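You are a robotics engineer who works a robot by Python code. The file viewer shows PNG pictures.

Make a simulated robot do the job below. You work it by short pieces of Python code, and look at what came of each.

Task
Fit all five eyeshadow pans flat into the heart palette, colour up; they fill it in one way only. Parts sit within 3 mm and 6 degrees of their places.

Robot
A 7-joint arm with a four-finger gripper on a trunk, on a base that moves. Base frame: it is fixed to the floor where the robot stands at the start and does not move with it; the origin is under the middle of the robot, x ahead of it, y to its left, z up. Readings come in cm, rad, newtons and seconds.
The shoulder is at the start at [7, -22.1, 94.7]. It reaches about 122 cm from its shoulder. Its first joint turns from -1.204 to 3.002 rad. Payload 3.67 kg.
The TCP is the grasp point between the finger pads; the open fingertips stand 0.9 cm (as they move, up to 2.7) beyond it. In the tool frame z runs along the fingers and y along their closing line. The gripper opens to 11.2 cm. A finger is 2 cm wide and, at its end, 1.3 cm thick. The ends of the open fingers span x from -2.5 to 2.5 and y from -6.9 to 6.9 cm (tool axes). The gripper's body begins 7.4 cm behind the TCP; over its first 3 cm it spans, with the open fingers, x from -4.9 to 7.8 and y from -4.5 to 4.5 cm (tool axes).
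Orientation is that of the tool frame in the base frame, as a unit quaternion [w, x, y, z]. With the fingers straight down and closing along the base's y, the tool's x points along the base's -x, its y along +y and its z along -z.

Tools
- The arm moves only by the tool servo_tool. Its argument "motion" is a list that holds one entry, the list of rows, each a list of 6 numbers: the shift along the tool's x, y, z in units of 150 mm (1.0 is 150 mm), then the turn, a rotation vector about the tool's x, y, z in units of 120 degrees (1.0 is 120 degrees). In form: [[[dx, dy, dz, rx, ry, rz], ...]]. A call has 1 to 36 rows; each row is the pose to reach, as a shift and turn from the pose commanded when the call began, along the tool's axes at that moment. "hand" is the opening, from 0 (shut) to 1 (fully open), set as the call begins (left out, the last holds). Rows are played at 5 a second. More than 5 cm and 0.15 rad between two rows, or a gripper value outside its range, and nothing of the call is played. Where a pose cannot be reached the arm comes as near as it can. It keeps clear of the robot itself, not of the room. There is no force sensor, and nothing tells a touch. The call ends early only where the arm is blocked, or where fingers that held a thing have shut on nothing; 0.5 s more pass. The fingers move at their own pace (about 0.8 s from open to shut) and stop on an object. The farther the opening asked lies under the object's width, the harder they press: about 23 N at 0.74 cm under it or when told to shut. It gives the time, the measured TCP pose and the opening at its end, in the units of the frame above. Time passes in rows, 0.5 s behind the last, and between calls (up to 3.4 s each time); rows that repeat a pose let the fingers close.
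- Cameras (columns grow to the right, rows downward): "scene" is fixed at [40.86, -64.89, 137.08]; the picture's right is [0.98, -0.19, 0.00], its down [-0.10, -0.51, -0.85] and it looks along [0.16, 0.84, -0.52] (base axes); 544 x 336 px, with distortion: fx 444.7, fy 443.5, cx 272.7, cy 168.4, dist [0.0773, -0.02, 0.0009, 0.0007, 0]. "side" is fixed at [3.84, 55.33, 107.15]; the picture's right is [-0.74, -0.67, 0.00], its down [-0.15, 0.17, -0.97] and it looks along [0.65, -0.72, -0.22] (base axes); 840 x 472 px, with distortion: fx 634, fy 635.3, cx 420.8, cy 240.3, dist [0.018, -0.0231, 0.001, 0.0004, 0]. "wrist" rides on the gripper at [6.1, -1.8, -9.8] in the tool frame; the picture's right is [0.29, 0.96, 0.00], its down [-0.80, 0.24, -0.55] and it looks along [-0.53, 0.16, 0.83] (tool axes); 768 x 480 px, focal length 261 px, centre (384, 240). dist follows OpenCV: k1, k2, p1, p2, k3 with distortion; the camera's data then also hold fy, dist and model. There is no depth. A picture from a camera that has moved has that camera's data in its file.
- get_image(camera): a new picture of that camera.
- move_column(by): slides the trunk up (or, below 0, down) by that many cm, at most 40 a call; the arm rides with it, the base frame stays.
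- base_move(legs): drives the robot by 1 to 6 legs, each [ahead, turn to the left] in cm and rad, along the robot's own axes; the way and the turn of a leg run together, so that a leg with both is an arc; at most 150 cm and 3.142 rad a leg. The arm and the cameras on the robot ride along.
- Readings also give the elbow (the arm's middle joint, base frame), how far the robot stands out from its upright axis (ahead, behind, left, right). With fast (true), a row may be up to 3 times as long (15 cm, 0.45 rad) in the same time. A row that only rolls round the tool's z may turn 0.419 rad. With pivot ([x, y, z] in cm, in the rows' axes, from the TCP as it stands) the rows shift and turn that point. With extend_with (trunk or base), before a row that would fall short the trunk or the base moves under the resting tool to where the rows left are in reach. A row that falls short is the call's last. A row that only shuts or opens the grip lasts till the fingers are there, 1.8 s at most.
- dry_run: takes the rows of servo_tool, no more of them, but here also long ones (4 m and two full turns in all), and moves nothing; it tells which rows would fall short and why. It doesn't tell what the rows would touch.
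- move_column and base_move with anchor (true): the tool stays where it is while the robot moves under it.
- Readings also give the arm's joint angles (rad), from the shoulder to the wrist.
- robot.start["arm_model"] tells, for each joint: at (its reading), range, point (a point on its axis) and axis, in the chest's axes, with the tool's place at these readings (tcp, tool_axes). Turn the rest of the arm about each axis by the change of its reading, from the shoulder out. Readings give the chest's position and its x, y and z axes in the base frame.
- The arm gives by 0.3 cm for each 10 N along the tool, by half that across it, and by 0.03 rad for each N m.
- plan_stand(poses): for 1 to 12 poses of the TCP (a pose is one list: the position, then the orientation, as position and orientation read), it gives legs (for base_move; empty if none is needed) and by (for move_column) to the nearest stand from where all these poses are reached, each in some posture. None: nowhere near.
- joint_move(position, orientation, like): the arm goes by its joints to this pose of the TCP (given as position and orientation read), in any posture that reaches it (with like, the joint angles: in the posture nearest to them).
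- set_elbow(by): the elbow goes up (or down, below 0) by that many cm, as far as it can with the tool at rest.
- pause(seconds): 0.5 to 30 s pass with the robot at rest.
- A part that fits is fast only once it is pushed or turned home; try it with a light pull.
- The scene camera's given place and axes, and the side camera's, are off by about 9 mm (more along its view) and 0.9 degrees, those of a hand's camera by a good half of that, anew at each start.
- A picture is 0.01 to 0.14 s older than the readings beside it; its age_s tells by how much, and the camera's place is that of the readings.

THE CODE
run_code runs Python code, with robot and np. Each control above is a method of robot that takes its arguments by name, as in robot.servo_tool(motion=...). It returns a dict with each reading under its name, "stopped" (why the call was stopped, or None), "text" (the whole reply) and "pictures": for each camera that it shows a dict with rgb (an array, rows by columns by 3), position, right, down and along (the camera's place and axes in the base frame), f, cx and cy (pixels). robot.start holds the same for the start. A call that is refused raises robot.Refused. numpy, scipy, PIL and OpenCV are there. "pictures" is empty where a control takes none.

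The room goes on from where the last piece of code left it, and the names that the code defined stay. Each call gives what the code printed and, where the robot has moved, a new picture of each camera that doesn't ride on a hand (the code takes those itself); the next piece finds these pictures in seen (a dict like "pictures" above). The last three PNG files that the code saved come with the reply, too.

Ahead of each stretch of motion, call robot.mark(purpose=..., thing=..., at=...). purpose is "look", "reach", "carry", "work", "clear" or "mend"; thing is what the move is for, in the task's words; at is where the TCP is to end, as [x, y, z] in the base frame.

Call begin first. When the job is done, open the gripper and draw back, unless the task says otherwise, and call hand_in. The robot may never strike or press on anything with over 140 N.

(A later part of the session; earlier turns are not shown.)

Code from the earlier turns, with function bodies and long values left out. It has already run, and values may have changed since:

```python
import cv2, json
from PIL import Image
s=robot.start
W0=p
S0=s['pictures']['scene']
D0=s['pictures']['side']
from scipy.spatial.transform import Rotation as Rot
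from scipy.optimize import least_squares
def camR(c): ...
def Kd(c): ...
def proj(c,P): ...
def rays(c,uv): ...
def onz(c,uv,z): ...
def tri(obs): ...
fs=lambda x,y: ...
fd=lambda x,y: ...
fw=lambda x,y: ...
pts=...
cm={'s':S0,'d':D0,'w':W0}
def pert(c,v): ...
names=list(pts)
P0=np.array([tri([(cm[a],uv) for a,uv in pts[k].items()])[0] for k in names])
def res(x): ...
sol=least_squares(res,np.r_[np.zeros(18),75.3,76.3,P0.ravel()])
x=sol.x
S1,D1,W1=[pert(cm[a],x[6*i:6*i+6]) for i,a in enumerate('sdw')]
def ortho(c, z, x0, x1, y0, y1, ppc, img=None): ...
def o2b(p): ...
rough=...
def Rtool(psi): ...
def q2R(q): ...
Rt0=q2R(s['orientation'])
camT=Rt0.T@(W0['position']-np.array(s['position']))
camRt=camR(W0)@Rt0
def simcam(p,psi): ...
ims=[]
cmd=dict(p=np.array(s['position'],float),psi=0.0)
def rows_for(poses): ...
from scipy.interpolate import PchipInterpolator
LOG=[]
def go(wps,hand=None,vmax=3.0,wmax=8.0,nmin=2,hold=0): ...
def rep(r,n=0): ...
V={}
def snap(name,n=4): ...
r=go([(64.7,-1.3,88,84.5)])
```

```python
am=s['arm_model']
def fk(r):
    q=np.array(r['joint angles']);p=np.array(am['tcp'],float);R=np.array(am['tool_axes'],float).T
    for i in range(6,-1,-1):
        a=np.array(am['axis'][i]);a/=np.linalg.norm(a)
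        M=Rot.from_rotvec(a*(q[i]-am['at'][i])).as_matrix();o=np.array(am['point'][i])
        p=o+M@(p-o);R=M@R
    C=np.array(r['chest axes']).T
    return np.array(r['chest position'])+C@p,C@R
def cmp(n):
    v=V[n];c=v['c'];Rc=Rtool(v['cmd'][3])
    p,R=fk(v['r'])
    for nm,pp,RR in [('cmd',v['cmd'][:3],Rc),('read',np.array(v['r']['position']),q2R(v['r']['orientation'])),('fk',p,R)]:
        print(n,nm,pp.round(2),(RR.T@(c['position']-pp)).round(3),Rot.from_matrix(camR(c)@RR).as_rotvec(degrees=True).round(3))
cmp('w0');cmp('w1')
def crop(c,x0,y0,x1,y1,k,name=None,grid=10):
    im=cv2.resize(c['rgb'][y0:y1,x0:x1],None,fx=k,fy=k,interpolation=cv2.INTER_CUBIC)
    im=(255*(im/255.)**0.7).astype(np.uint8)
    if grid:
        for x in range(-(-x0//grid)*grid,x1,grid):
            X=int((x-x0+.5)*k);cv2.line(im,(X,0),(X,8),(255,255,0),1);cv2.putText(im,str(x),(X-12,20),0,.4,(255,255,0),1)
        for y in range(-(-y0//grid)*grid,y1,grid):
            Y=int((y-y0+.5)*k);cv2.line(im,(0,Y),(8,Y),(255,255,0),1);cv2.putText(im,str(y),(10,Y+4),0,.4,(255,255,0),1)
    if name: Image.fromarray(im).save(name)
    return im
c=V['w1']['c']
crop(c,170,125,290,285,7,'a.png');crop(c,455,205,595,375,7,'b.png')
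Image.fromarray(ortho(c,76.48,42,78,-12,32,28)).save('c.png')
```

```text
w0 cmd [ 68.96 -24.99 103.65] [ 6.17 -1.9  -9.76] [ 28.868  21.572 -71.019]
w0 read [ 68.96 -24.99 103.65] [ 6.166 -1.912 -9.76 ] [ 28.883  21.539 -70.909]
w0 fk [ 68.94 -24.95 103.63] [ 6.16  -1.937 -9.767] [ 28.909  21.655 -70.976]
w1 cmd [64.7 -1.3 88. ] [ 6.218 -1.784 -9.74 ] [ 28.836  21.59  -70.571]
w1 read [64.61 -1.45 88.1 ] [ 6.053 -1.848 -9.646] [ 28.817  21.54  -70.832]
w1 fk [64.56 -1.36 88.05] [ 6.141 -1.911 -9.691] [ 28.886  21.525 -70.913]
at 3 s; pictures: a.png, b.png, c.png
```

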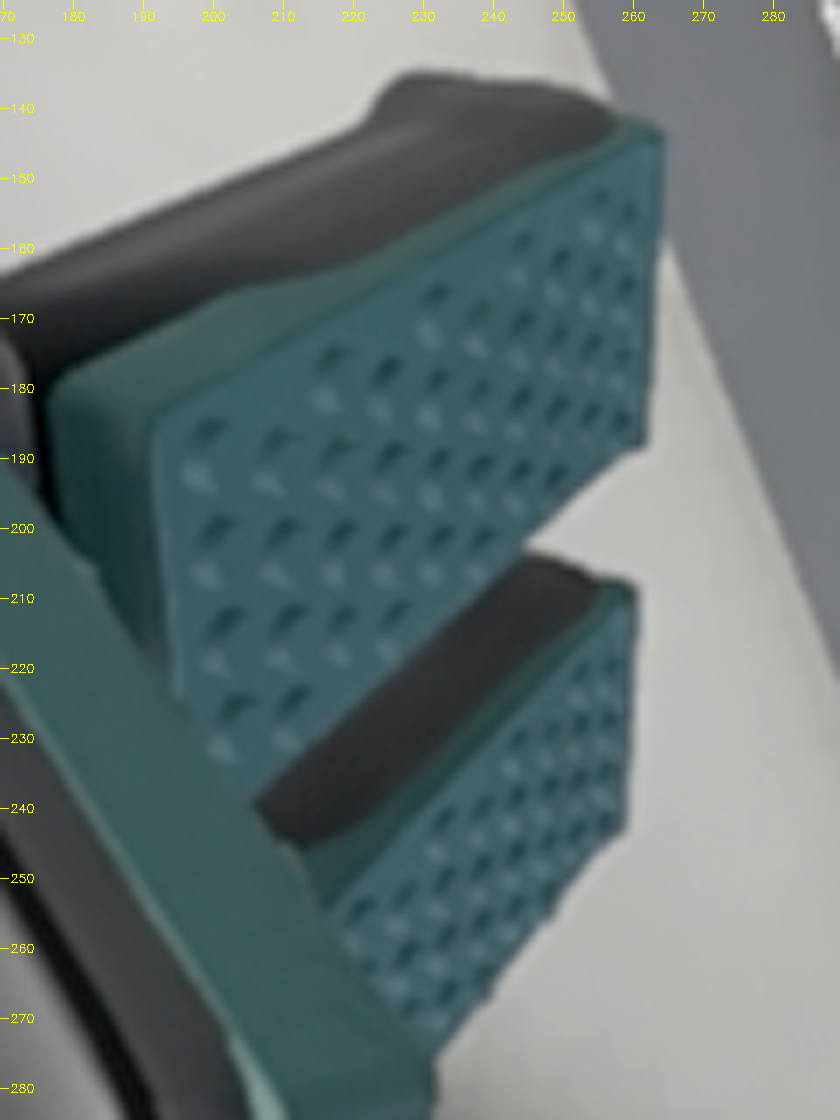

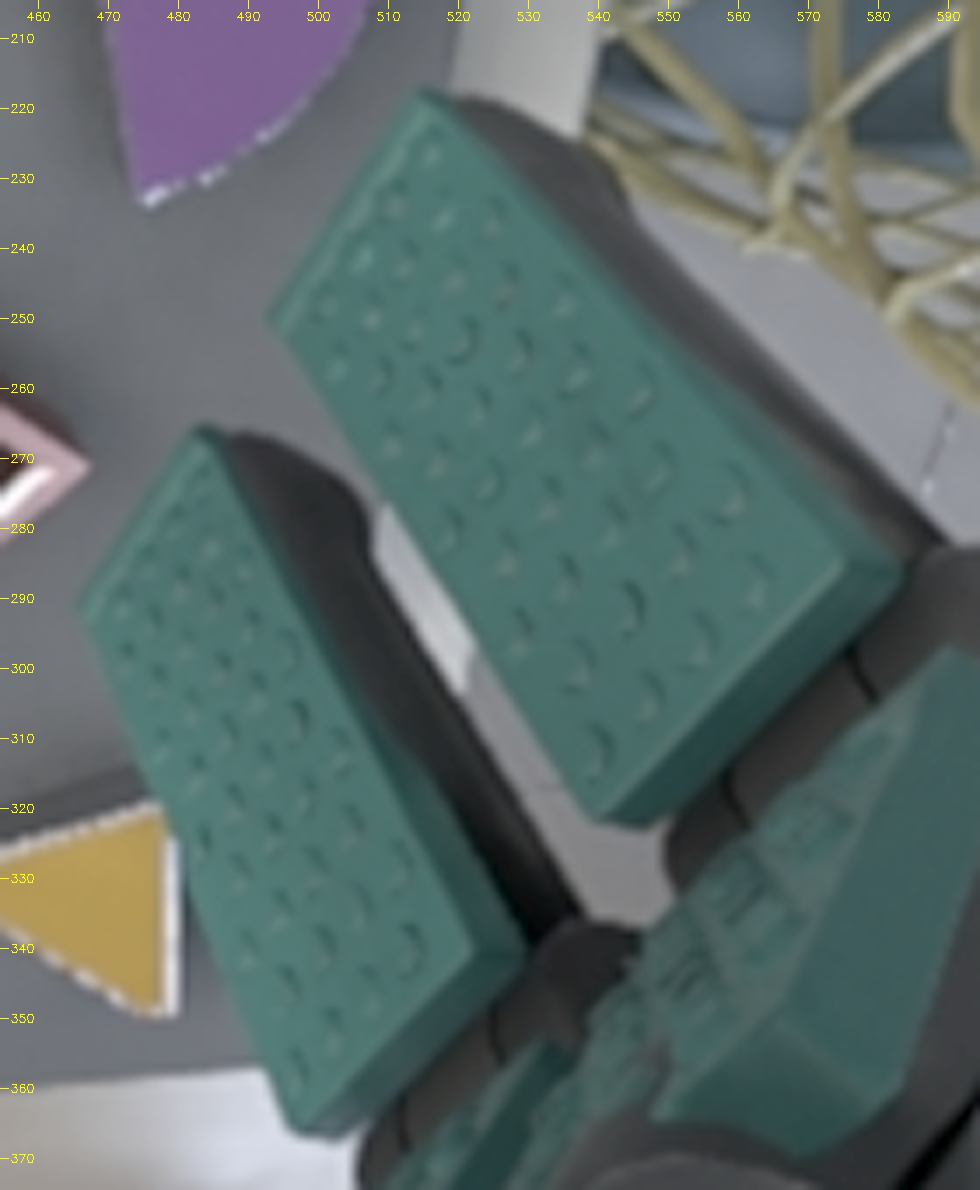

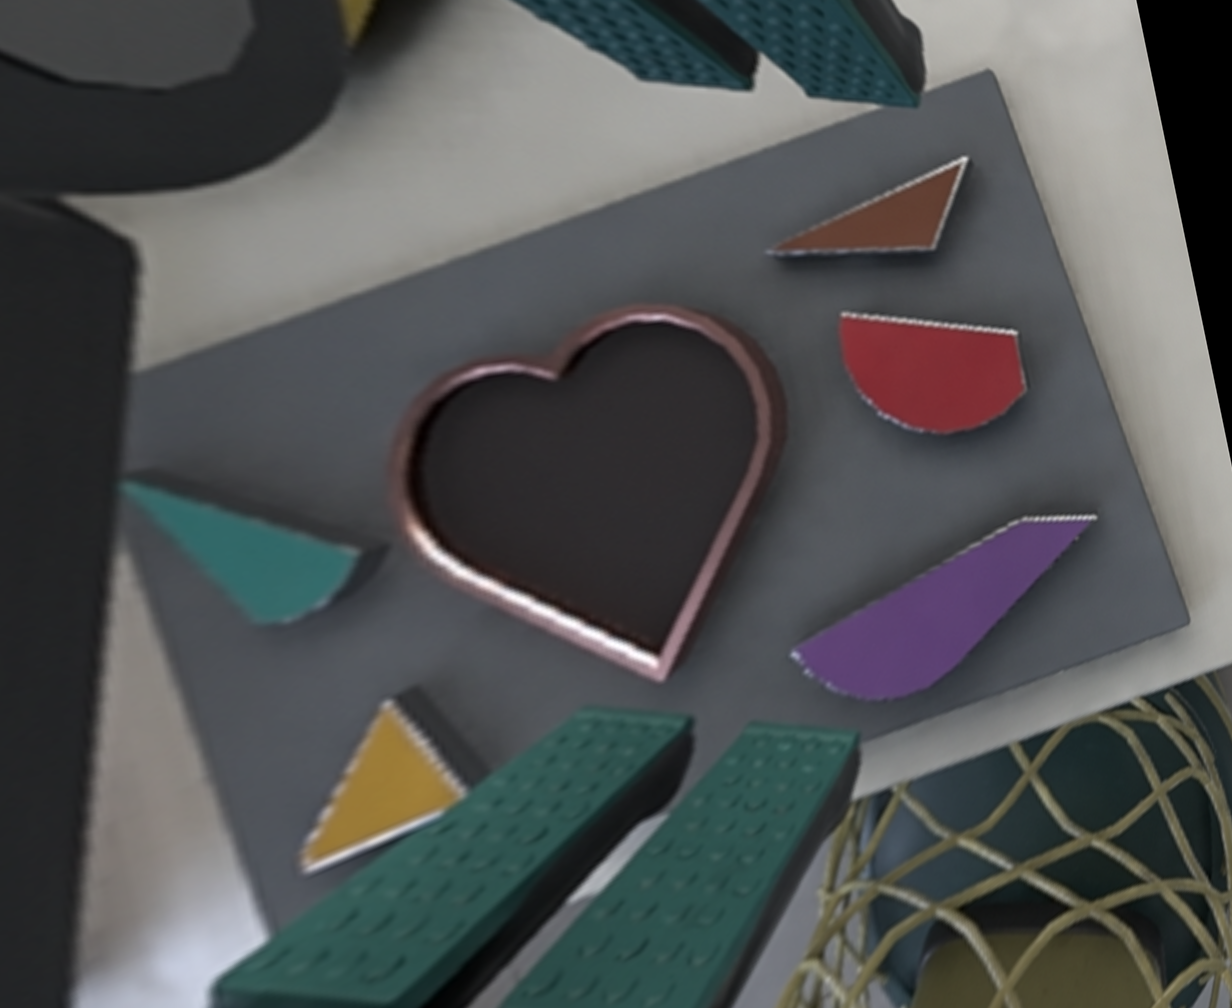

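```python
camT=np.array([6.12,-1.85,-9.75]); camRt=Rot.from_rotvec([28.87,21.56,-70.93],degrees=True).as_matrix()
CT=dict(position=camT,right=camRt[0],down=camRt[1],along=camRt[2],f=261.2,cx=383.5,cy=239.5)
fo=np.array([(264.3,143.3),(262,188.5),(260.8,208.5),(258.8,243),(191,183.5),(514.5,216.5),(492.5,250),(483,264.5),(465.3,291.5),(575.5,284.5),(539,322),(523,340.5),(496.5,367)])
def fpts(a,b,zb,h=5.6,zt=.9,hb=None):
    hb=h if hb is None else hb
    xs=[a,b,-b,-a]
    return np.array([(x,-h,zt) for x in xs]+[(a,-hb,zb)]+[(x,h,zt) for x in xs]+[(x,hb,zb) for x in xs])
print((proj(CT,fpts(2.5,.5,-2.7))-fo).round(1))
def rf(x): return np.r_[(proj(pert(CT,x[:6]),fpts(*x[6:9],hb=x[9]))-fo).ravel()/.5,x[:3]/.35,x[3:6]/.006]
so=least_squares(rf,[0]*6+[2.5,.5,-2.7,5.6]);print(so.x.round(3),so.fun.round(1))
```

```text
[[  0.8  -4.6]
 [  0.8  -3.3]
 [  1.1  -3.2]
 [  1.4  -2.5]
 [ 24.6 -14.2]
 [  2.2  -3.8]
 [  1.7  -3.2]
 [  1.3  -2.6]
 [  1.4  -2.8]
 [-14.6 -22.6]
 [-11.9 -21. ]
 [-10.3 -22.9]
 [ -8.5 -20.8]]
[ 8.100e-02  1.400e-02  1.100e-02  1.000e-03  6.000e-03 -3.000e-03
  2.466e+00  5.100e-01 -3.519e+00  5.745e+00] [ 0.1 -0.2 -0.1 -0.7  0.2 -0.   0.6 -0.5 -0.4  1.  -0.2  0.9  0.4 -0.1
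 -0.7  1.4  0.4 -0.4  1.  -1.2  0.1  1.  -0.4 -2.1 -0.7  0.7  0.2  0.
  0.   0.2  1.1 -0.5]
at 3 s; pictures: none, as the robot has not moved
```

```python
from scipy import ndimage as ndi
def dens(P,step=.15,closed=True):
    P=np.array(P);Q=np.roll(P,-1,0);out=[]
    for a,b in list(zip(P,Q))[:None if closed else -1]:
        n=max(1,int(np.linalg.norm(b-a)/step));out+=[a+(b-a)*t for t in np.arange(n)/n]
    return np.array(out)
def lin(im): return (im/255.)**2.2
def contour(c,P3,k=6,excl=None,grow=7):
    uv=proj(c,P3);H,Wd=c['rgb'].shape[:2]
    m=np.zeros((H,Wd),np.uint8);cv2.fillPoly(m,[uv.round().astype(np.int32)],1)
    I=c['rgb'].astype(float);Ch=I-I.mean(2,keepdims=True)
    mi=ndi.binary_erosion(m,iterations=2)
    if excl is not None: mi&=~excl
    if mi.sum()<5: return np.zeros((0,2))
    col=np.median(Ch[mi],0);A=(Ch@col)/(col@col)
    md=ndi.binary_dilation(m,iterations=grow);A[~md]=0
    ys,xs=np.nonzero(md);x0,x1,y0,y1=xs.min(),xs.max()+1,ys.min(),ys.max()+1
    B=cv2.resize(A[y0:y1,x0:x1],None,fx=k,fy=k,interpolation=cv2.INTER_CUBIC)
    cs,_=cv2.findContours((B>.5).astype(np.uint8),cv2.RETR_EXTERNAL,cv2.CHAIN_APPROX_NONE)
    C=np.vstack([q[:,0,:] for q in cs if len(q)>12*k]).astype(float)[::k]
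    g=np.gradient(B);ii=C.astype(int);G=np.c_[g[1][ii[:,1],ii[:,0]],g[0][ii[:,1],ii[:,0]]]
    C-=np.clip(G*((B[ii[:,1],ii[:,0]]-.5)/((G**2).sum(1)+1e-9))[:,None],-1,1)
    C=(C+.5)/k-.5+[x0,y0]
    ok=(C[:,0]>1.5)&(C[:,0]<Wd-2.5)&(C[:,1]>1.5)&(C[:,1]<H-2.5);C=C[ok]
    if excl is not None: C=C[~excl[C[:,1].round().astype(int),C[:,0].round().astype(int)]]
    return C
def pmask(polys,shape=(480,768),d=2):
    m=np.zeros(shape,np.uint8)
    for p in polys: cv2.fillPoly(m,[np.array(p).round().astype(np.int32)],1)
    return ndi.binary_dilation(m,iterations=d)
for n in ('w0','w1'): V[n]['c']['cx']=383.5;V[n]['c']['cy']=239.5
PN=['purple','red','teal','yellow','brown']
exo=pmask([[(483,264.5),(465.3,291.5),(496.5,367),(540,340)]])
z3=lambda P,z:np.c_[P,np.full(len(P),z)]
CON={}
for vn,c,ex in [('s',S1,None),('d',D1,None),('w0',W1,None),('w1',pert(V['w1']['c'],np.array([.25,-.3,0,0,0,0])),exo)]:
    for k in PN: CON[vn,k]=contour(c,z3(rough[k],76.48),excl=ex,grow=4)
def show(c,box,k,ptsl=(),lines=(),name='a.png'):
    im=crop(c,*box,k,grid=20)
    T=lambda p:((np.array(p)-box[:2]+.5)*k-.5)
    for P in ptsl:
        for p in T(P): cv2.circle(im,tuple((p*16).round().astype(int).tolist()),16,(0,255,0),-1,cv2.LINE_AA,4)
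    for i,P in enumerate(lines):
        col=(255,255,0)
        if isinstance(P,tuple): P,col=P
        cv2.polylines(im,[(T(P)*16).round().astype(np.int32)],True,col,1,cv2.LINE_AA,4)
    Image.fromarray(im).save(name)
show(V['w1']['c'],(275,85,525,245),6,[CON['w1',k] for k in PN])
show(V['w1']['c'],(330,210,490,375),7,[CON['w1',k] for k in PN],name='b.png')
show(D0,(175,300,440,440),6,[CON['d',k] for k in PN],name='c.png')
```

```text
at 3 s; pictures: a.png, b.png, c.png
```

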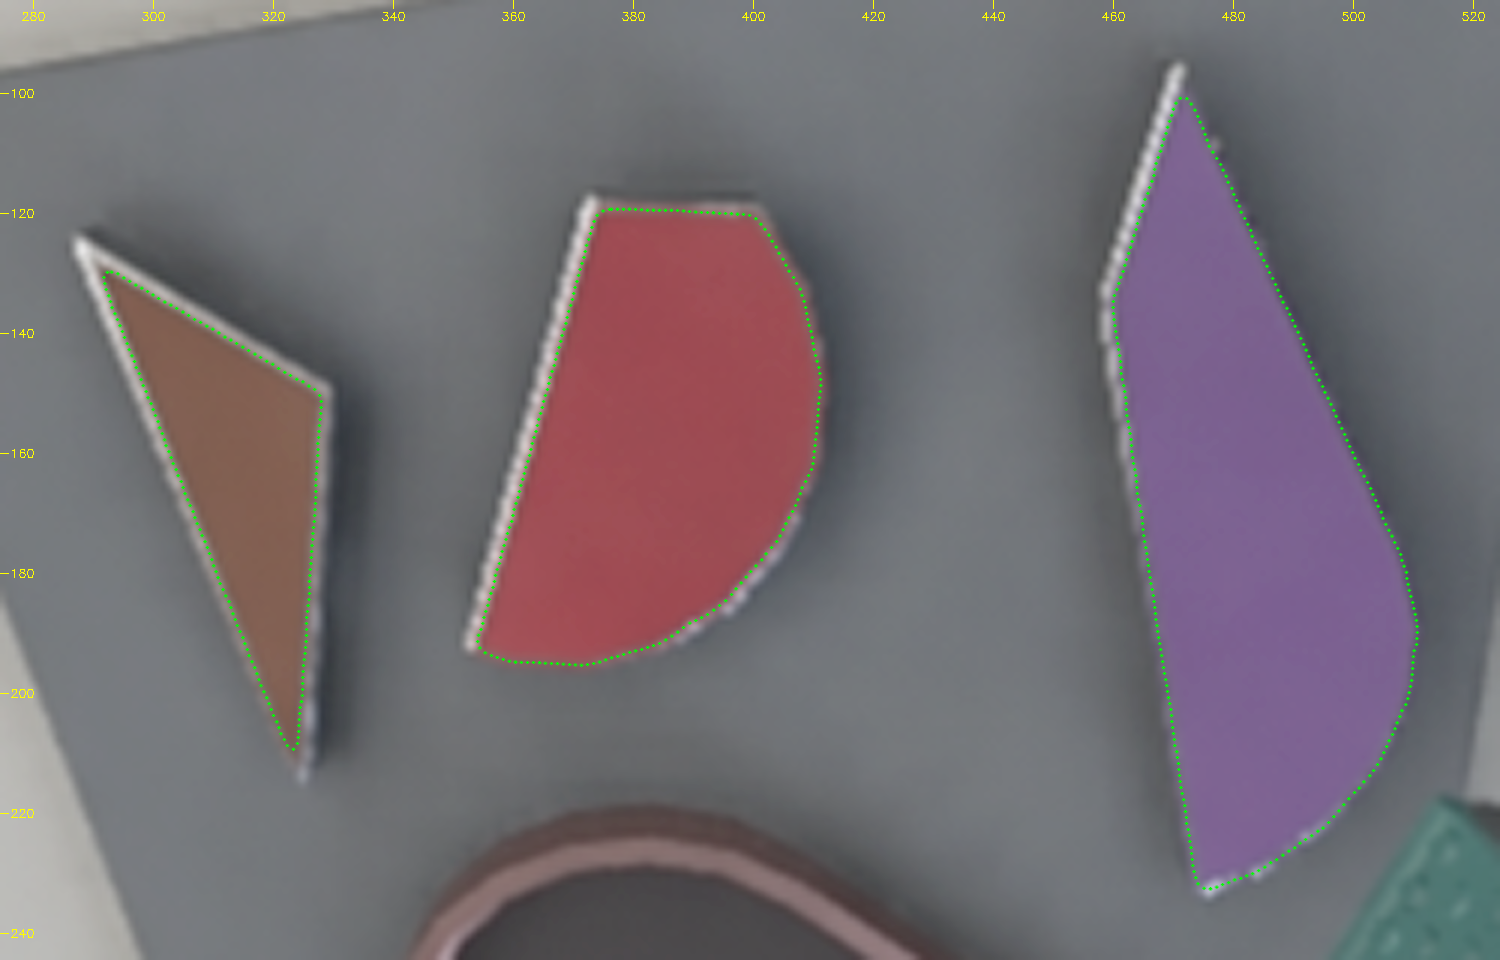

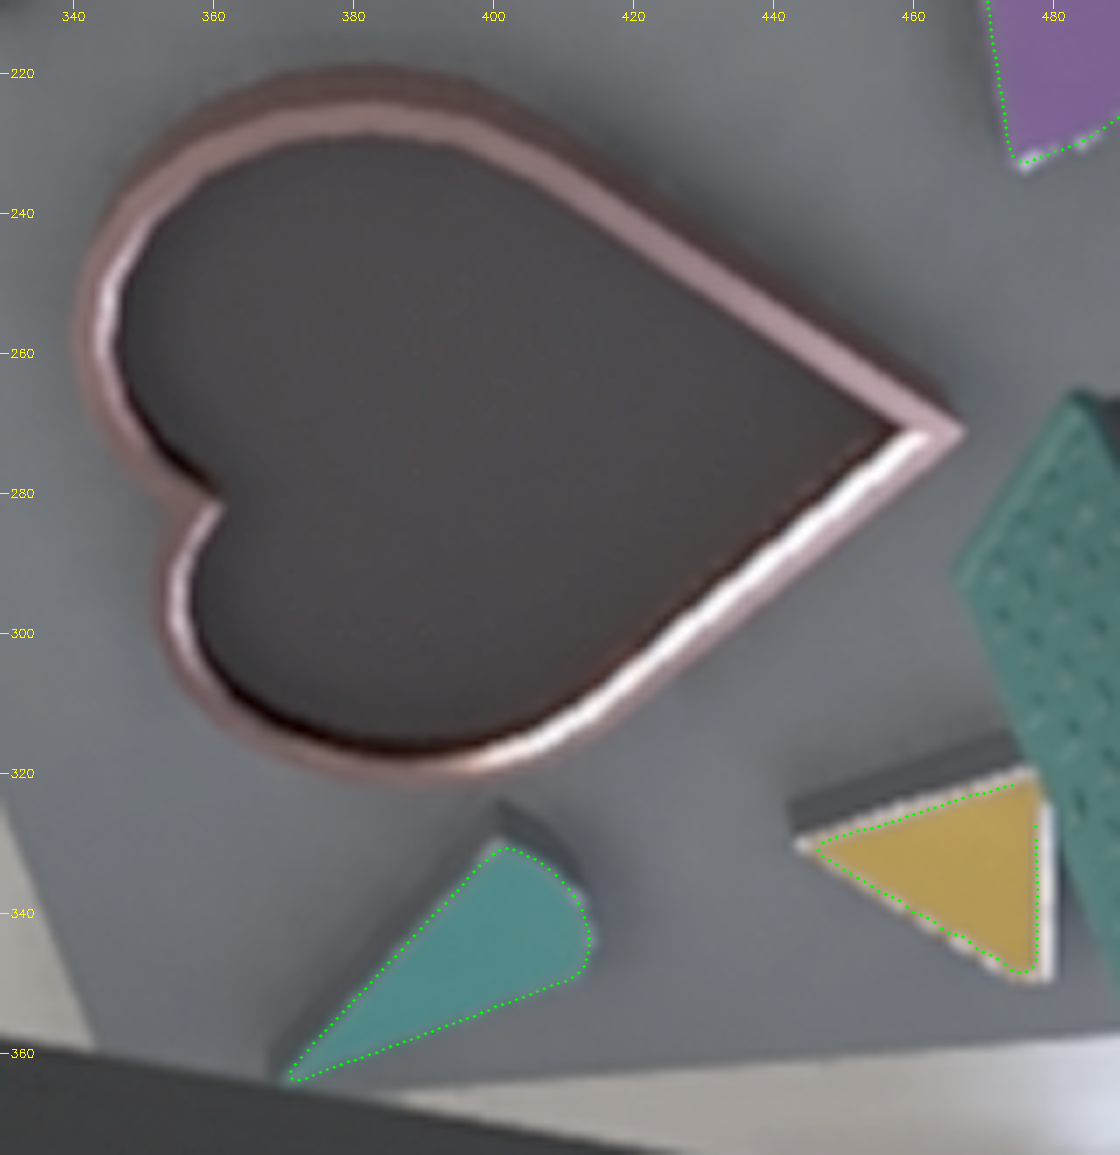

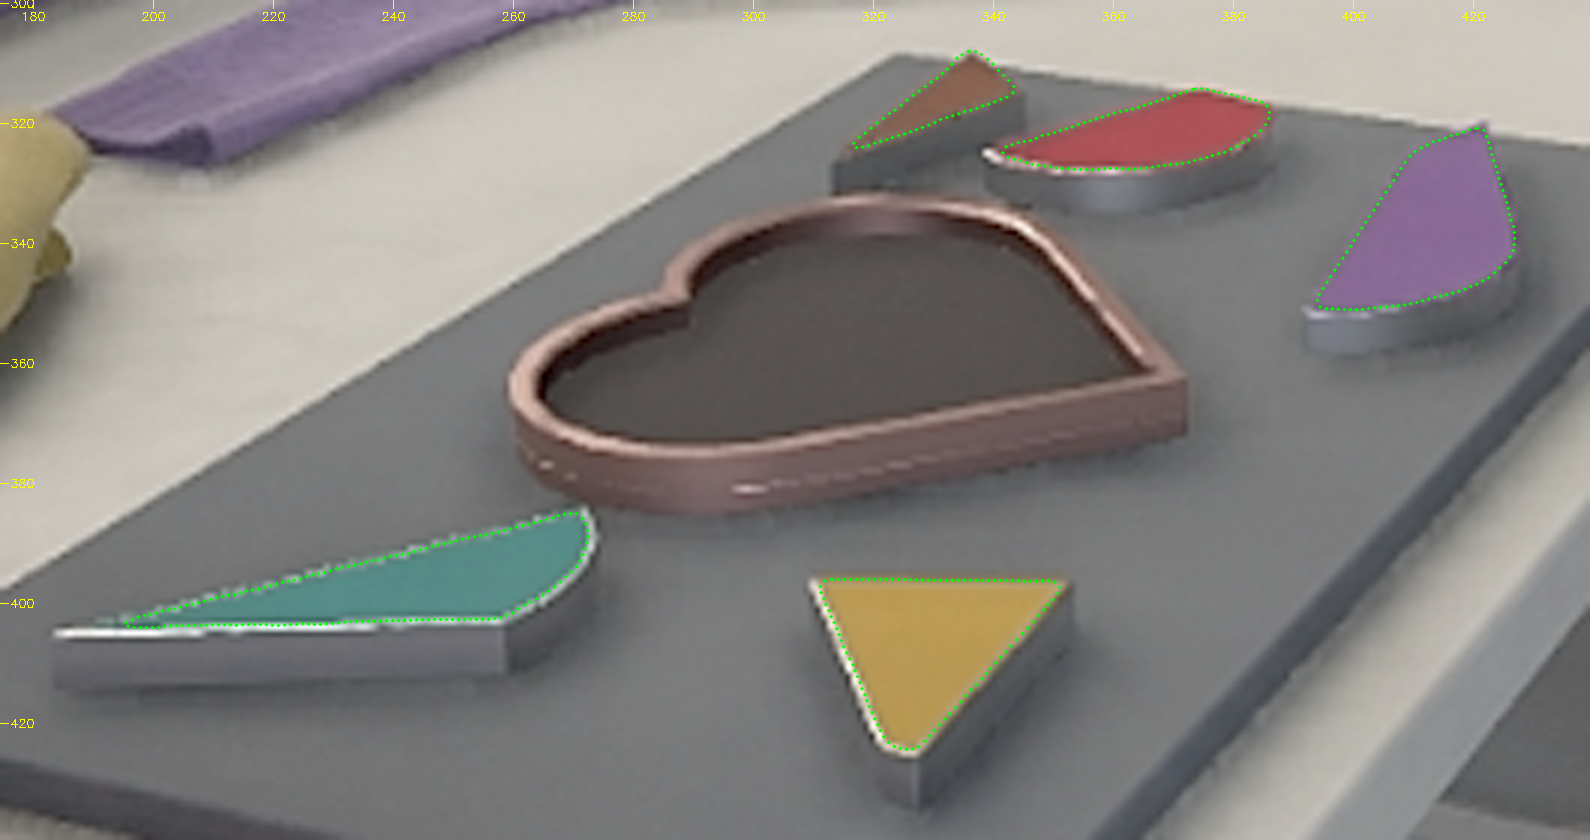

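```python
def R2(a): a=np.radians(a);return np.array([[np.cos(a),-np.sin(a)],[np.sin(a),np.cos(a)]])
# heart frame: a along the axis from the tip, b to the left
def sd_half(p,G):   # p[:,1]>=0 side
    al=np.radians(G['al']);d=np.array([np.cos(al),np.sin(al)]);n=np.array([-np.sin(al),np.cos(al)])
    c=d*G['Ls']-n*G['r'];t=p@d
    return np.where((t<G['Ls'])&((p-c)@n>0),p@n,np.where((t<G['Ls']-1.0),p@n,np.linalg.norm(p-c,axis=1)-G['r']))
def sd_heart(p,G): return sd_half(np.c_[p[:,0],np.abs(p[:,1])],G)
def cut(p,v,ang): a=np.radians(ang);return (p[:,0]-v)*np.sin(a)-p[:,1]*np.cos(a)  # >0 above the cut
def sds(k,p,G):
    if k in('red','yellow','brown'): p=p*[1,-1]
    L=[sd_half(p,G),-p[:,1]]
    if k=='purple':L.append(cut(p,G['vP'],G['aP']))
    if k=='teal':L.append(-cut(p,G['vP'],G['aP']))
    if k=='red':L.append(-cut(p,G['vQ'],G['aQ']))
    if k=='brown':L.append(cut(p,G['vM'],G['aM']))
    if k=='yellow':L+=[cut(p,G['vQ'],G['aQ']),-cut(p,G['vM'],G['aM'])]
    return np.array(L)
def sd(k,p,G): return sd_heart(p,G) if k=='heart' else sds(k,p,G).max(0)
def outline(k,G,off):
    h=.02;a=np.arange(-1.5,13.5,h);b=np.arange(-8,8,h);A,B=np.meshgrid(a,b)
    D=sd(k,np.c_[A.ravel(),B.ravel()],G).reshape(A.shape)
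    cs,_=cv2.findContours((D<off+h/2).astype(np.uint8),cv2.RETR_EXTERNAL,cv2.CHAIN_APPROX_NONE)
    C=cv2.approxPolyDP(max(cs,key=len),1.0,True)[:,0,:]
    return np.c_[a[C[:,0]],b[C[:,1]]]
G=dict(al=45,Ls=7.5,r=3.7,vP=2.8,aP=28,vQ=8.3,aQ=93,vM=3.7,aM=72)
def xf(pose,P): return np.array(P)@R2(pose[2]).T+pose[:2]
def ixf(pose,P): return (np.array(P)-pose[:2])@R2(pose[2])
def mk(pb,pl,ang): return np.r_[pb-R2(ang)@np.array(pl),ang]
POSE={'purple':mk(rough['purple'][0],[.2,.1],93),'teal':mk(rough['teal'][-1],[10.4,.1],-135.2),'red':mk(rough['red'][1],[8.4,-.1],-172),
'brown':mk(rough['brown'][1],[.2,-.1],162),'yellow':mk(rough['yellow'][0],[3.8,-.1],-140),'heart':mk(rough['heart'][0],[0,0],20.4)}
def rim_edge(c,pose,G,e,z,rng=3,excl=None):
    P=dens(outline('heart',G,e),.2);eps=1e-3
    N=np.c_[sd_heart(P+[eps,0],G)-sd_heart(P-[eps,0],G),sd_heart(P+[0,eps],G)-sd_heart(P-[0,eps],G)];N/=np.linalg.norm(N,axis=1)[:,None]
    ok=np.abs(P[:,1])>.3;P=P[ok];N=N[ok];T=np.c_[-N[:,1],N[:,0]]
    f=lambda Q:proj(c,z3(xf(pose,Q),z));u=f(P);t=f(P+.01*T)-u;t/=np.linalg.norm(t,axis=1)[:,None]
    n=np.c_[-t[:,1],t[:,0]];n*=np.sign(((f(P+.01*N)-u)*n).sum(1))[:,None]
    ss=np.arange(-rng,rng+.01,.1);I=c['rgb'][:,:,0].astype(float)
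    X=u[:,None]+n[:,None]*ss[None,:,None]
    pr=ndi.map_coordinates(I,[X[...,1],X[...,0]],order=3);g=ndi.gaussian_filter1d(pr,3,axis=1,order=1,mode='nearest')
    i=g.argmax(1);ok=(i>1)&(i<len(ss)-2)&(g.max(1)>1.0);C=(u+n*ss[i][:,None])
    H,Wd=I.shape;ok&=(C[:,0]>3)&(C[:,0]<Wd-4)&(C[:,1]>3)&(C[:,1]<H-4);C=C[ok]
    if excl is not None: C=C[~excl[C[:,1].round().astype(int),C[:,0].round().astype(int)]]
    return C
def toolpose(n):
    c=V[n]['c'];R=camR(c).T@camRt;return c['position']-R@camT,R
def wcam(n,m,dv=np.zeros(6)):
    p,R=toolpose(n);R=Rot.from_rotvec(dv[3:]).as_matrix()@R;p=p+dv[:3]
    ct=pert(CT,m);c=dict(V[n]['c']);c['position']=p+R@ct['position'];c['right'],c['down'],c['along']=camR(ct)@R.T;c['cx']=383.5;c['cy']=239.5
    c['tp']=p;c['tR']=R;return c
def pixres(c,uv,k,pose,z,off,G):
    f=lambda q:sd(k,ixf(pose,onz(c,q,z)[:,:2]),G)-off
    n=len(uv);d=f(np.vstack([uv,uv+[.05,0],uv+[0,.05]]));g=np.hypot(d[n:2*n]-d[:n],d[2*n:]-d[:n])/.05
    return d[:n]/np.maximum(g,1e-2)
class PV:
    def __init__(s,d): s.k=list(d);s.sh=[np.size(d[k]) for k in s.k];s.x0=np.concatenate([np.atleast_1d(np.array(d[k],float)) for k in s.k])
    def __call__(s,x):
        o={};i=0
        for k,n in zip(s.k,s.sh): o[k]=x[i] if n==1 else x[i:i+n];i+=n
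        return o
X=dict(G);X.update({k:v for k,v in POSE.items()});X.update(g=.15,e=0.,zp=76.48,zr=76.8,zm=75.49,m=so.x[:6],s=x[0:6],d=x[6:12],w0=np.zeros(6),w1=np.zeros(6),fg=so.x[6:],
  matA=[55.6,-10.94],matB=[75.93,-3.26],matC=[63.69,30.59],matD=[43.1,22.87])
matobs=[({'w':'w0'}.get(a,a),k,uv) for k in pts if k.startswith('mat') for a,uv in pts[k].items()]+[('w1','matA',fw(1089,105)),('w1','matB',fw(489,207))]
def cams(X):
    cs={'s':pert(S0,X['s']),'d':pert(D0,X['d'])}
    for n in V:
        if n in X: cs[n]=wcam(n,X['m'],X[n])
    return cs
def BA(X,useheart=True,verbose=True,nfev=30):
    pv=PV(X)
    def r(xx,parts=False):
        Y=pv(xx);cs=cams(Y);o=[];pp={}
        for (vn,k),uv in CON.items():
            if len(uv)==0: continue
            kk=k.split('@')[0]
            e=pixres(cs[vn],uv,kk,Y[k],Y['zr'] if kk=='heart' else (Y['zq'] if '@' in k else Y['zp']),Y['e'] if kk=='heart' else -Y['g'],Y)
            pp[vn,k]=e;o.append(np.sign(e)*np.sqrt(np.log1p((e/.4)**2))*.5)
        if parts:return pp
        for vn,k,uv in matobs:o.append((proj(cs[vn],np.r_[Y[k],Y['zm']])[0]-uv)/.6)
        o.append((proj(pert(CT,Y['m']),fpts(*Y['fg'][:3],hb=Y['fg'][3]))-fo).ravel()/.7)
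        o+=[Y['m'][:3]/.35,Y['m'][3:]/.006]
        for a in 'sd':o+=[Y[a][:3]/.6,Y[a][3:]/.01]
        for n in V:
            if n in Y:o+=[Y[n][:3]/.05,Y[n][3:]/.0015]
        o+=[[(Y['g']-.15)/.1,Y['e']/.2,(Y['zr']-Y['zp']-.3)/.3]]
        return np.concatenate(o)
    so=least_squares(r,pv.x0,x_scale='jac',max_nfev=nfev)
    Y=pv(so.x);sg=pv(np.sqrt(np.diag(np.linalg.pinv(so.jac.T@so.jac))))
    if verbose:
        for k in Y:print(k,np.round(Y[k],3),'+-',np.round(sg[k],3))
        print({a+':'+b:(round(float(np.median(e)),2),round(float(np.median(np.abs(e))),2)) for (a,b),e in r(so.x,True).items()})
    return Y
X=BA(X,verbose=False)
for it in range(2):
    cs=cams(X)
    for vn in cs: CON[vn,'heart']=rim_edge(cs[vn],X['heart'],X,X['e'],X['zr'],rng=3 if it==0 else 2)
    X=BA(X,verbose=it==1)
cs=cams(X)
OL={k:outline(k,X,-X['g']) for k in PN};OL['heart']=outline('heart',X,X['e'])
def lines_for(c): return [proj(c,z3(xf(X[k],OL[k]),X['zr'] if k=='heart' else X['zp'])) for k in OL]
show(cs['w1'],(275,85,525,375),4,[CON['w1','heart']],lines_for(cs['w1']))
show(cs['d'],(175,300,440,440),6,[CON['d','heart']],lines_for(cs['d']),name='b.png')
```

```text
code9:88: RuntimeWarning: invalid value encountered in sqrt
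  Y=pv(so.x);sg=pv(np.sqrt(np.diag(np.linalg.pinv(so.jac.T@so.jac))))
al 45.586 +- 0.231
Ls 7.433 +- 0.046
r 3.789 +- 0.03
vP 2.956 +- 0.039
aP 27.972 +- 0.22
vQ 8.449 +- 0.06
aQ 105.245 +- 0.592
vM 3.639 +- 0.038
aM 68.503 +- 0.39
purple [59.631 -7.586 91.366] +- [0.049 0.059 0.222]
teal [  63.184   29.513 -135.234] +- [0.095 0.155 0.273]
red [  74.492   -3.25  -170.675] +- [0.074 0.119 0.598]
brown [ 72.404  -2.883 160.043] +- [0.058 0.063 0.307]
yellow [  56.001   19.923 -139.824] +- [0.086 0.127 0.44 ]
heart [ 509927.142 1573124.186 -792864.525] +- [0. 0. 0.]
g 0.16 +- 0.011
e 0.0 +- 0.2
zp 76.682 +- 0.092
zr 76.982 +- 0.314
zm 75.628 +- 0.1
m [ 0.097  0.031  0.014  0.003  0.005 -0.003] +- [0.022 0.026 0.025 0.002 0.001 0.002]
s [-0.718  0.156 -0.028  0.002 -0.012 -0.007] +- [0.266 0.206 0.334 0.003 0.003 0.003]
d [ 0.113 -0.116 -0.103 -0.001 -0.002 -0.004] +- [0.258 0.246 0.17  0.001 0.002 0.002]
w0 [-0.01   0.007  0.009 -0.    -0.     0.001] +- [0.043 0.045 0.045 0.001 0.001 0.001]
w1 [ 0.014 -0.006 -0.008 -0.    -0.001 -0.   ] +- [0.043 0.044 0.045 0.001 0.001 0.001]
fg [ 2.467  0.51  -3.508  5.754] +- [0.014 0.014 0.027 0.022]
matA [ 55.368 -10.86 ] +- [0.061 0.055]
matB [75.775 -3.37 ] +- [0.072 0.072]
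matC [63.481 30.425] +- [0.106 0.159]
matD [42.953 22.786] +- [0.128 0.15 ]
{'s:purple': (0.0, 0.06), 's:red': (-0.02, 0.11), 's:teal': (0.2, 0.21), 's:yellow': (-0.05, 0.06), 's:brown': (0.02, 0.12), 'd:purple': (-0.07, 0.11), 'd:red': (0.03, 0.1), 'd:teal': (-0.05, 0.08), 'd:yellow': (-0.01, 0.06), 'd:brown': (0.21, 0.22), 'w0:purple': (0.1, 0.12), 'w0:red': (-0.04, 0.12), 'w0:teal': (0.37, 0.37), 'w0:yellow': (0.02, 0.07), 'w0:brown': (-0.1, 0.17), 'w1:purple': (0.05, 0.1), 'w1:red': (-0.06, 0.1), 'w1:teal': (0.29, 0.29), 'w1:yellow': (-0.5, 0.5), 'w1:brown': (-0.05, 0.07)}
at 3 s; pictures: a.png, b.png
```

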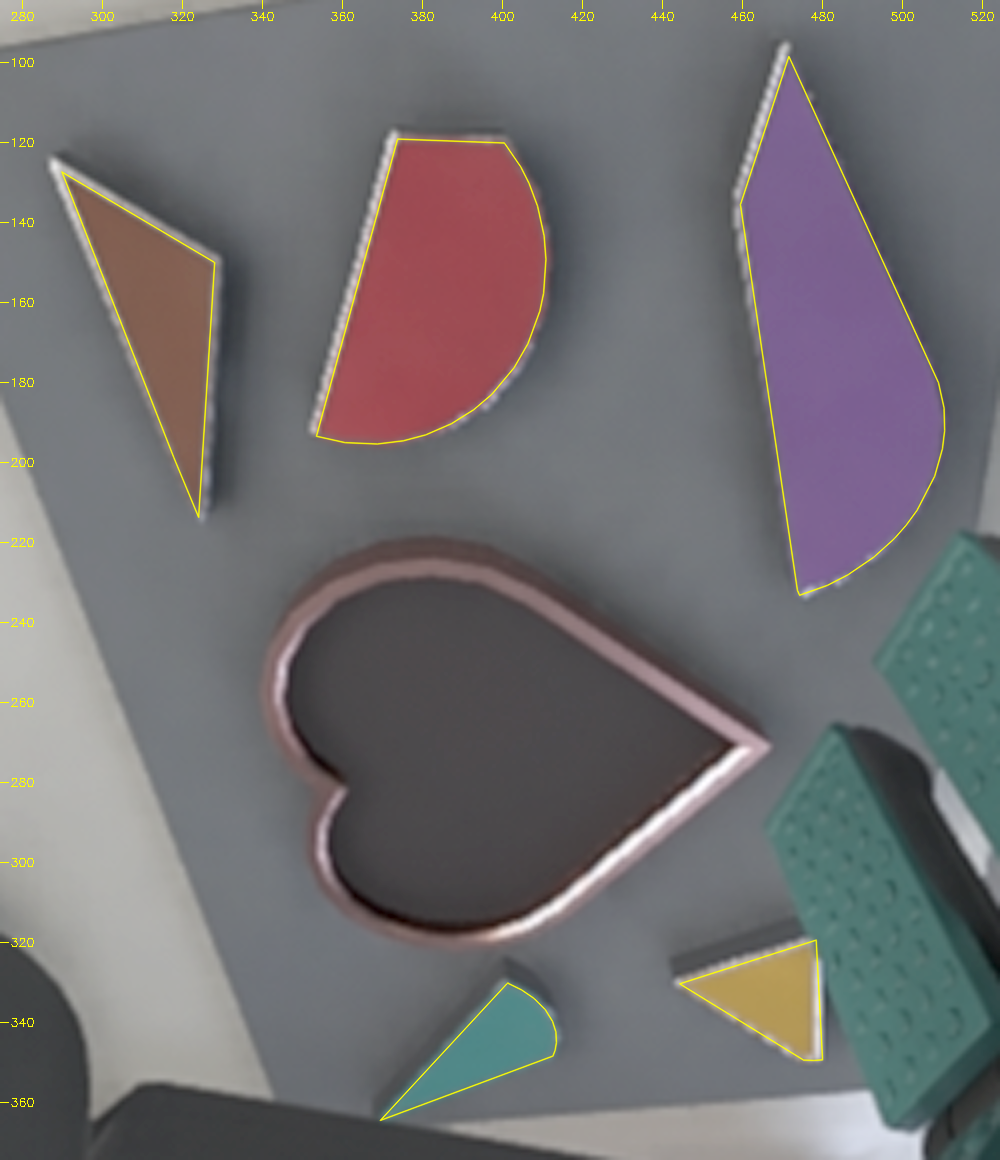

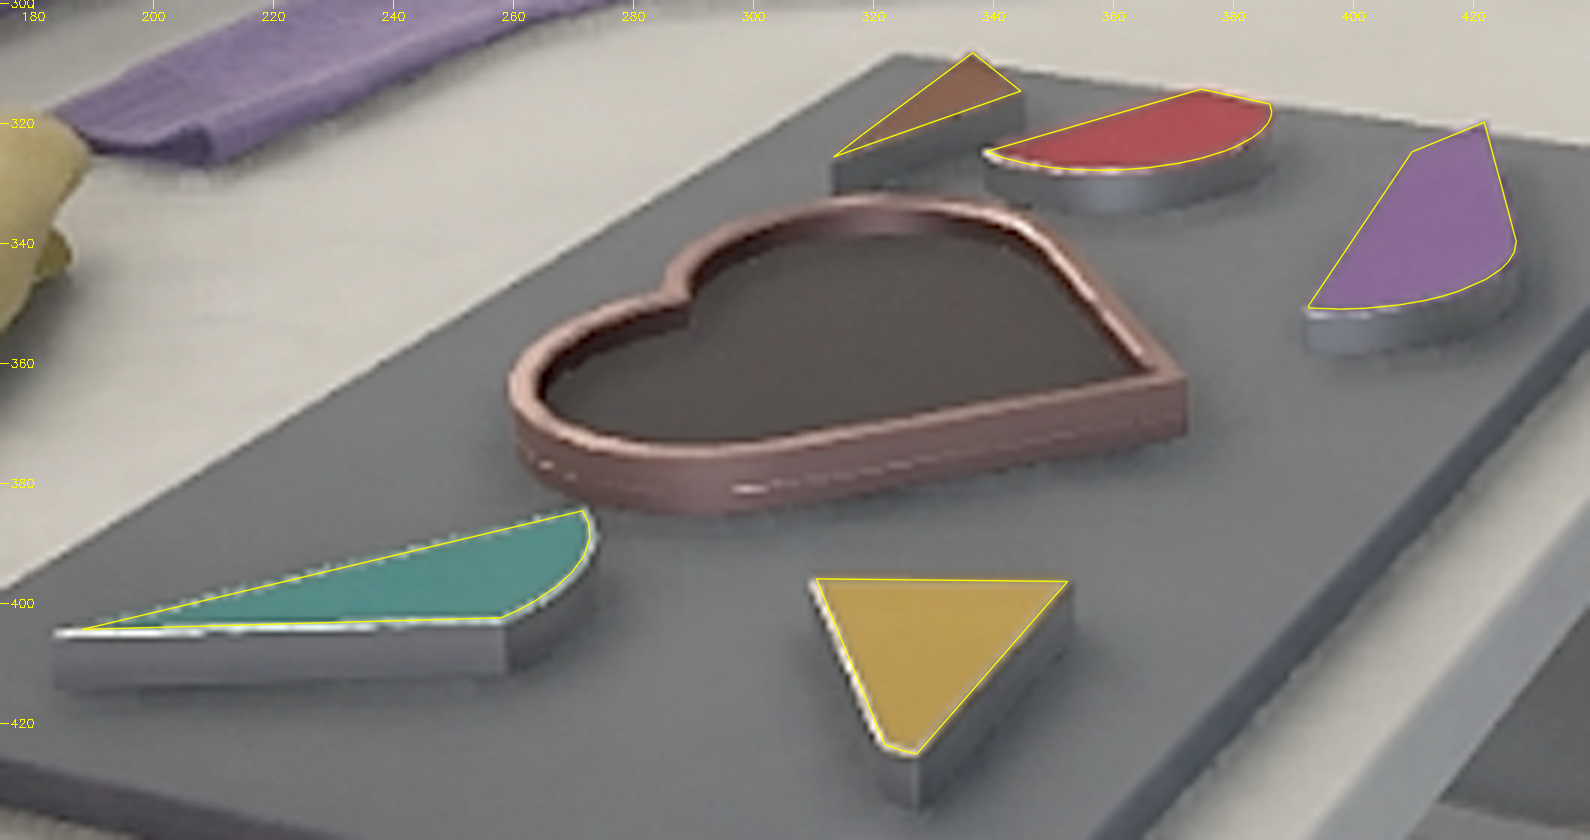

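```python
X['heart']=POSE['heart']+[-.2,0,0]
for it in range(3):
    cs=cams(X)
    for vn in cs: CON[vn,'heart']=rim_edge(cs[vn],X['heart'],X,X['e'],X['zr'],rng=3 if it==0 else 2)
    X=BA(X,verbose=it==2)
cs=cams(X)
OL={k:outline(k,X,-X['g']) for k in PN};OL['heart']=outline('heart',X,X['e'])
show(cs['w1'],(330,210,480,330),9,[CON['w1','heart']],lines_for(cs['w1']))
show(cs['d'],(250,320,380,392),11,[CON['d','heart']],lines_for(cs['d'])+[(proj(cs['d'],z3(xf(X['heart'],OL['heart']),X['zr']-.7)),(0,255,255))],name='b.png')
show(cs['w0'],(580,75,710,195),9,[CON['w0','heart']],lines_for(cs['w0']),name='c.png')
```

```text
al 45.044 +- 0.145
Ls 7.46 +- 0.041
r 3.762 +- 0.028
vP 2.973 +- 0.039
aP 27.541 +- 0.179
vQ 8.486 +- 0.055
aQ 105.911 +- 0.495
vM 3.643 +- 0.038
aM 68.156 +- 0.367
purple [59.625 -7.579 91.888] +- [0.048 0.058 0.169]
teal [  63.106   29.53  -134.922] +- [0.099 0.152 0.32 ]
red [  74.49    -3.09  -169.908] +- [0.073 0.098 0.487]
brown [ 72.38   -2.876 159.64 ] +- [0.057 0.063 0.268]
yellow [  55.964   19.933 -139.857] +- [0.085 0.125 0.427]
heart [54.443  7.901 20.072] +- [0.074 0.086 0.187]
g 0.15 +- 0.01
e -0.111 +- 0.025
zp 76.699 +- 0.091
zr 76.809 +- 0.091
zm 75.655 +- 0.099
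m [ 0.094  0.011  0.019  0.002  0.005 -0.004] +- [0.022 0.025 0.025 0.002 0.001 0.002]
s [-0.696  0.089 -0.159  0.004 -0.013 -0.005] +- [0.249 0.199 0.308 0.003 0.003 0.002]
d [ 0.283 -0.199 -0.341 -0.003 -0.003 -0.005] +- [0.25  0.242 0.153 0.001 0.001 0.002]
w0 [-0.012 -0.004  0.003 -0.001 -0.     0.001] +- [0.043 0.045 0.045 0.001 0.001 0.001]
w1 [ 0.015  0.006 -0.001 -0.     0.    -0.   ] +- [0.043 0.044 0.045 0.001 0.001 0.001]
fg [ 2.467  0.51  -3.509  5.755] +- [0.014 0.014 0.027 0.022]
matA [ 55.364 -10.859] +- [0.06  0.055]
matB [75.736 -3.359] +- [0.071 0.071]
matC [63.407 30.365] +- [0.105 0.156]
matD [42.922 22.787] +- [0.127 0.148]
{'s:purple': (0.0, 0.06), 's:red': (-0.01, 0.12), 's:teal': (0.19, 0.2), 's:yellow': (-0.05, 0.09), 's:brown': (0.05, 0.07), 'd:purple': (-0.09, 0.12), 'd:red': (0.03, 0.11), 'd:teal': (-0.03, 0.09), 'd:yellow': (-0.04, 0.05), 'd:brown': (0.24, 0.24), 'w0:purple': (0.12, 0.13), 'w0:red': (0.01, 0.13), 'w0:teal': (0.3, 0.35), 'w0:yellow': (0.02, 0.07), 'w0:brown': (-0.07, 0.15), 'w1:purple': (0.06, 0.11), 'w1:red': (-0.06, 0.09), 'w1:teal': (0.35, 0.35), 'w1:yellow': (-0.52, 0.52), 'w1:brown': (-0.05, 0.07), 's:heart': (-0.07, 0.12), 'd:heart': (0.06, 0.16), 'w0:heart': (-0.11, 0.13), 'w1:heart': (0.05, 0.2)}
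at 3 s; pictures: a.png, b.png, c.png
```

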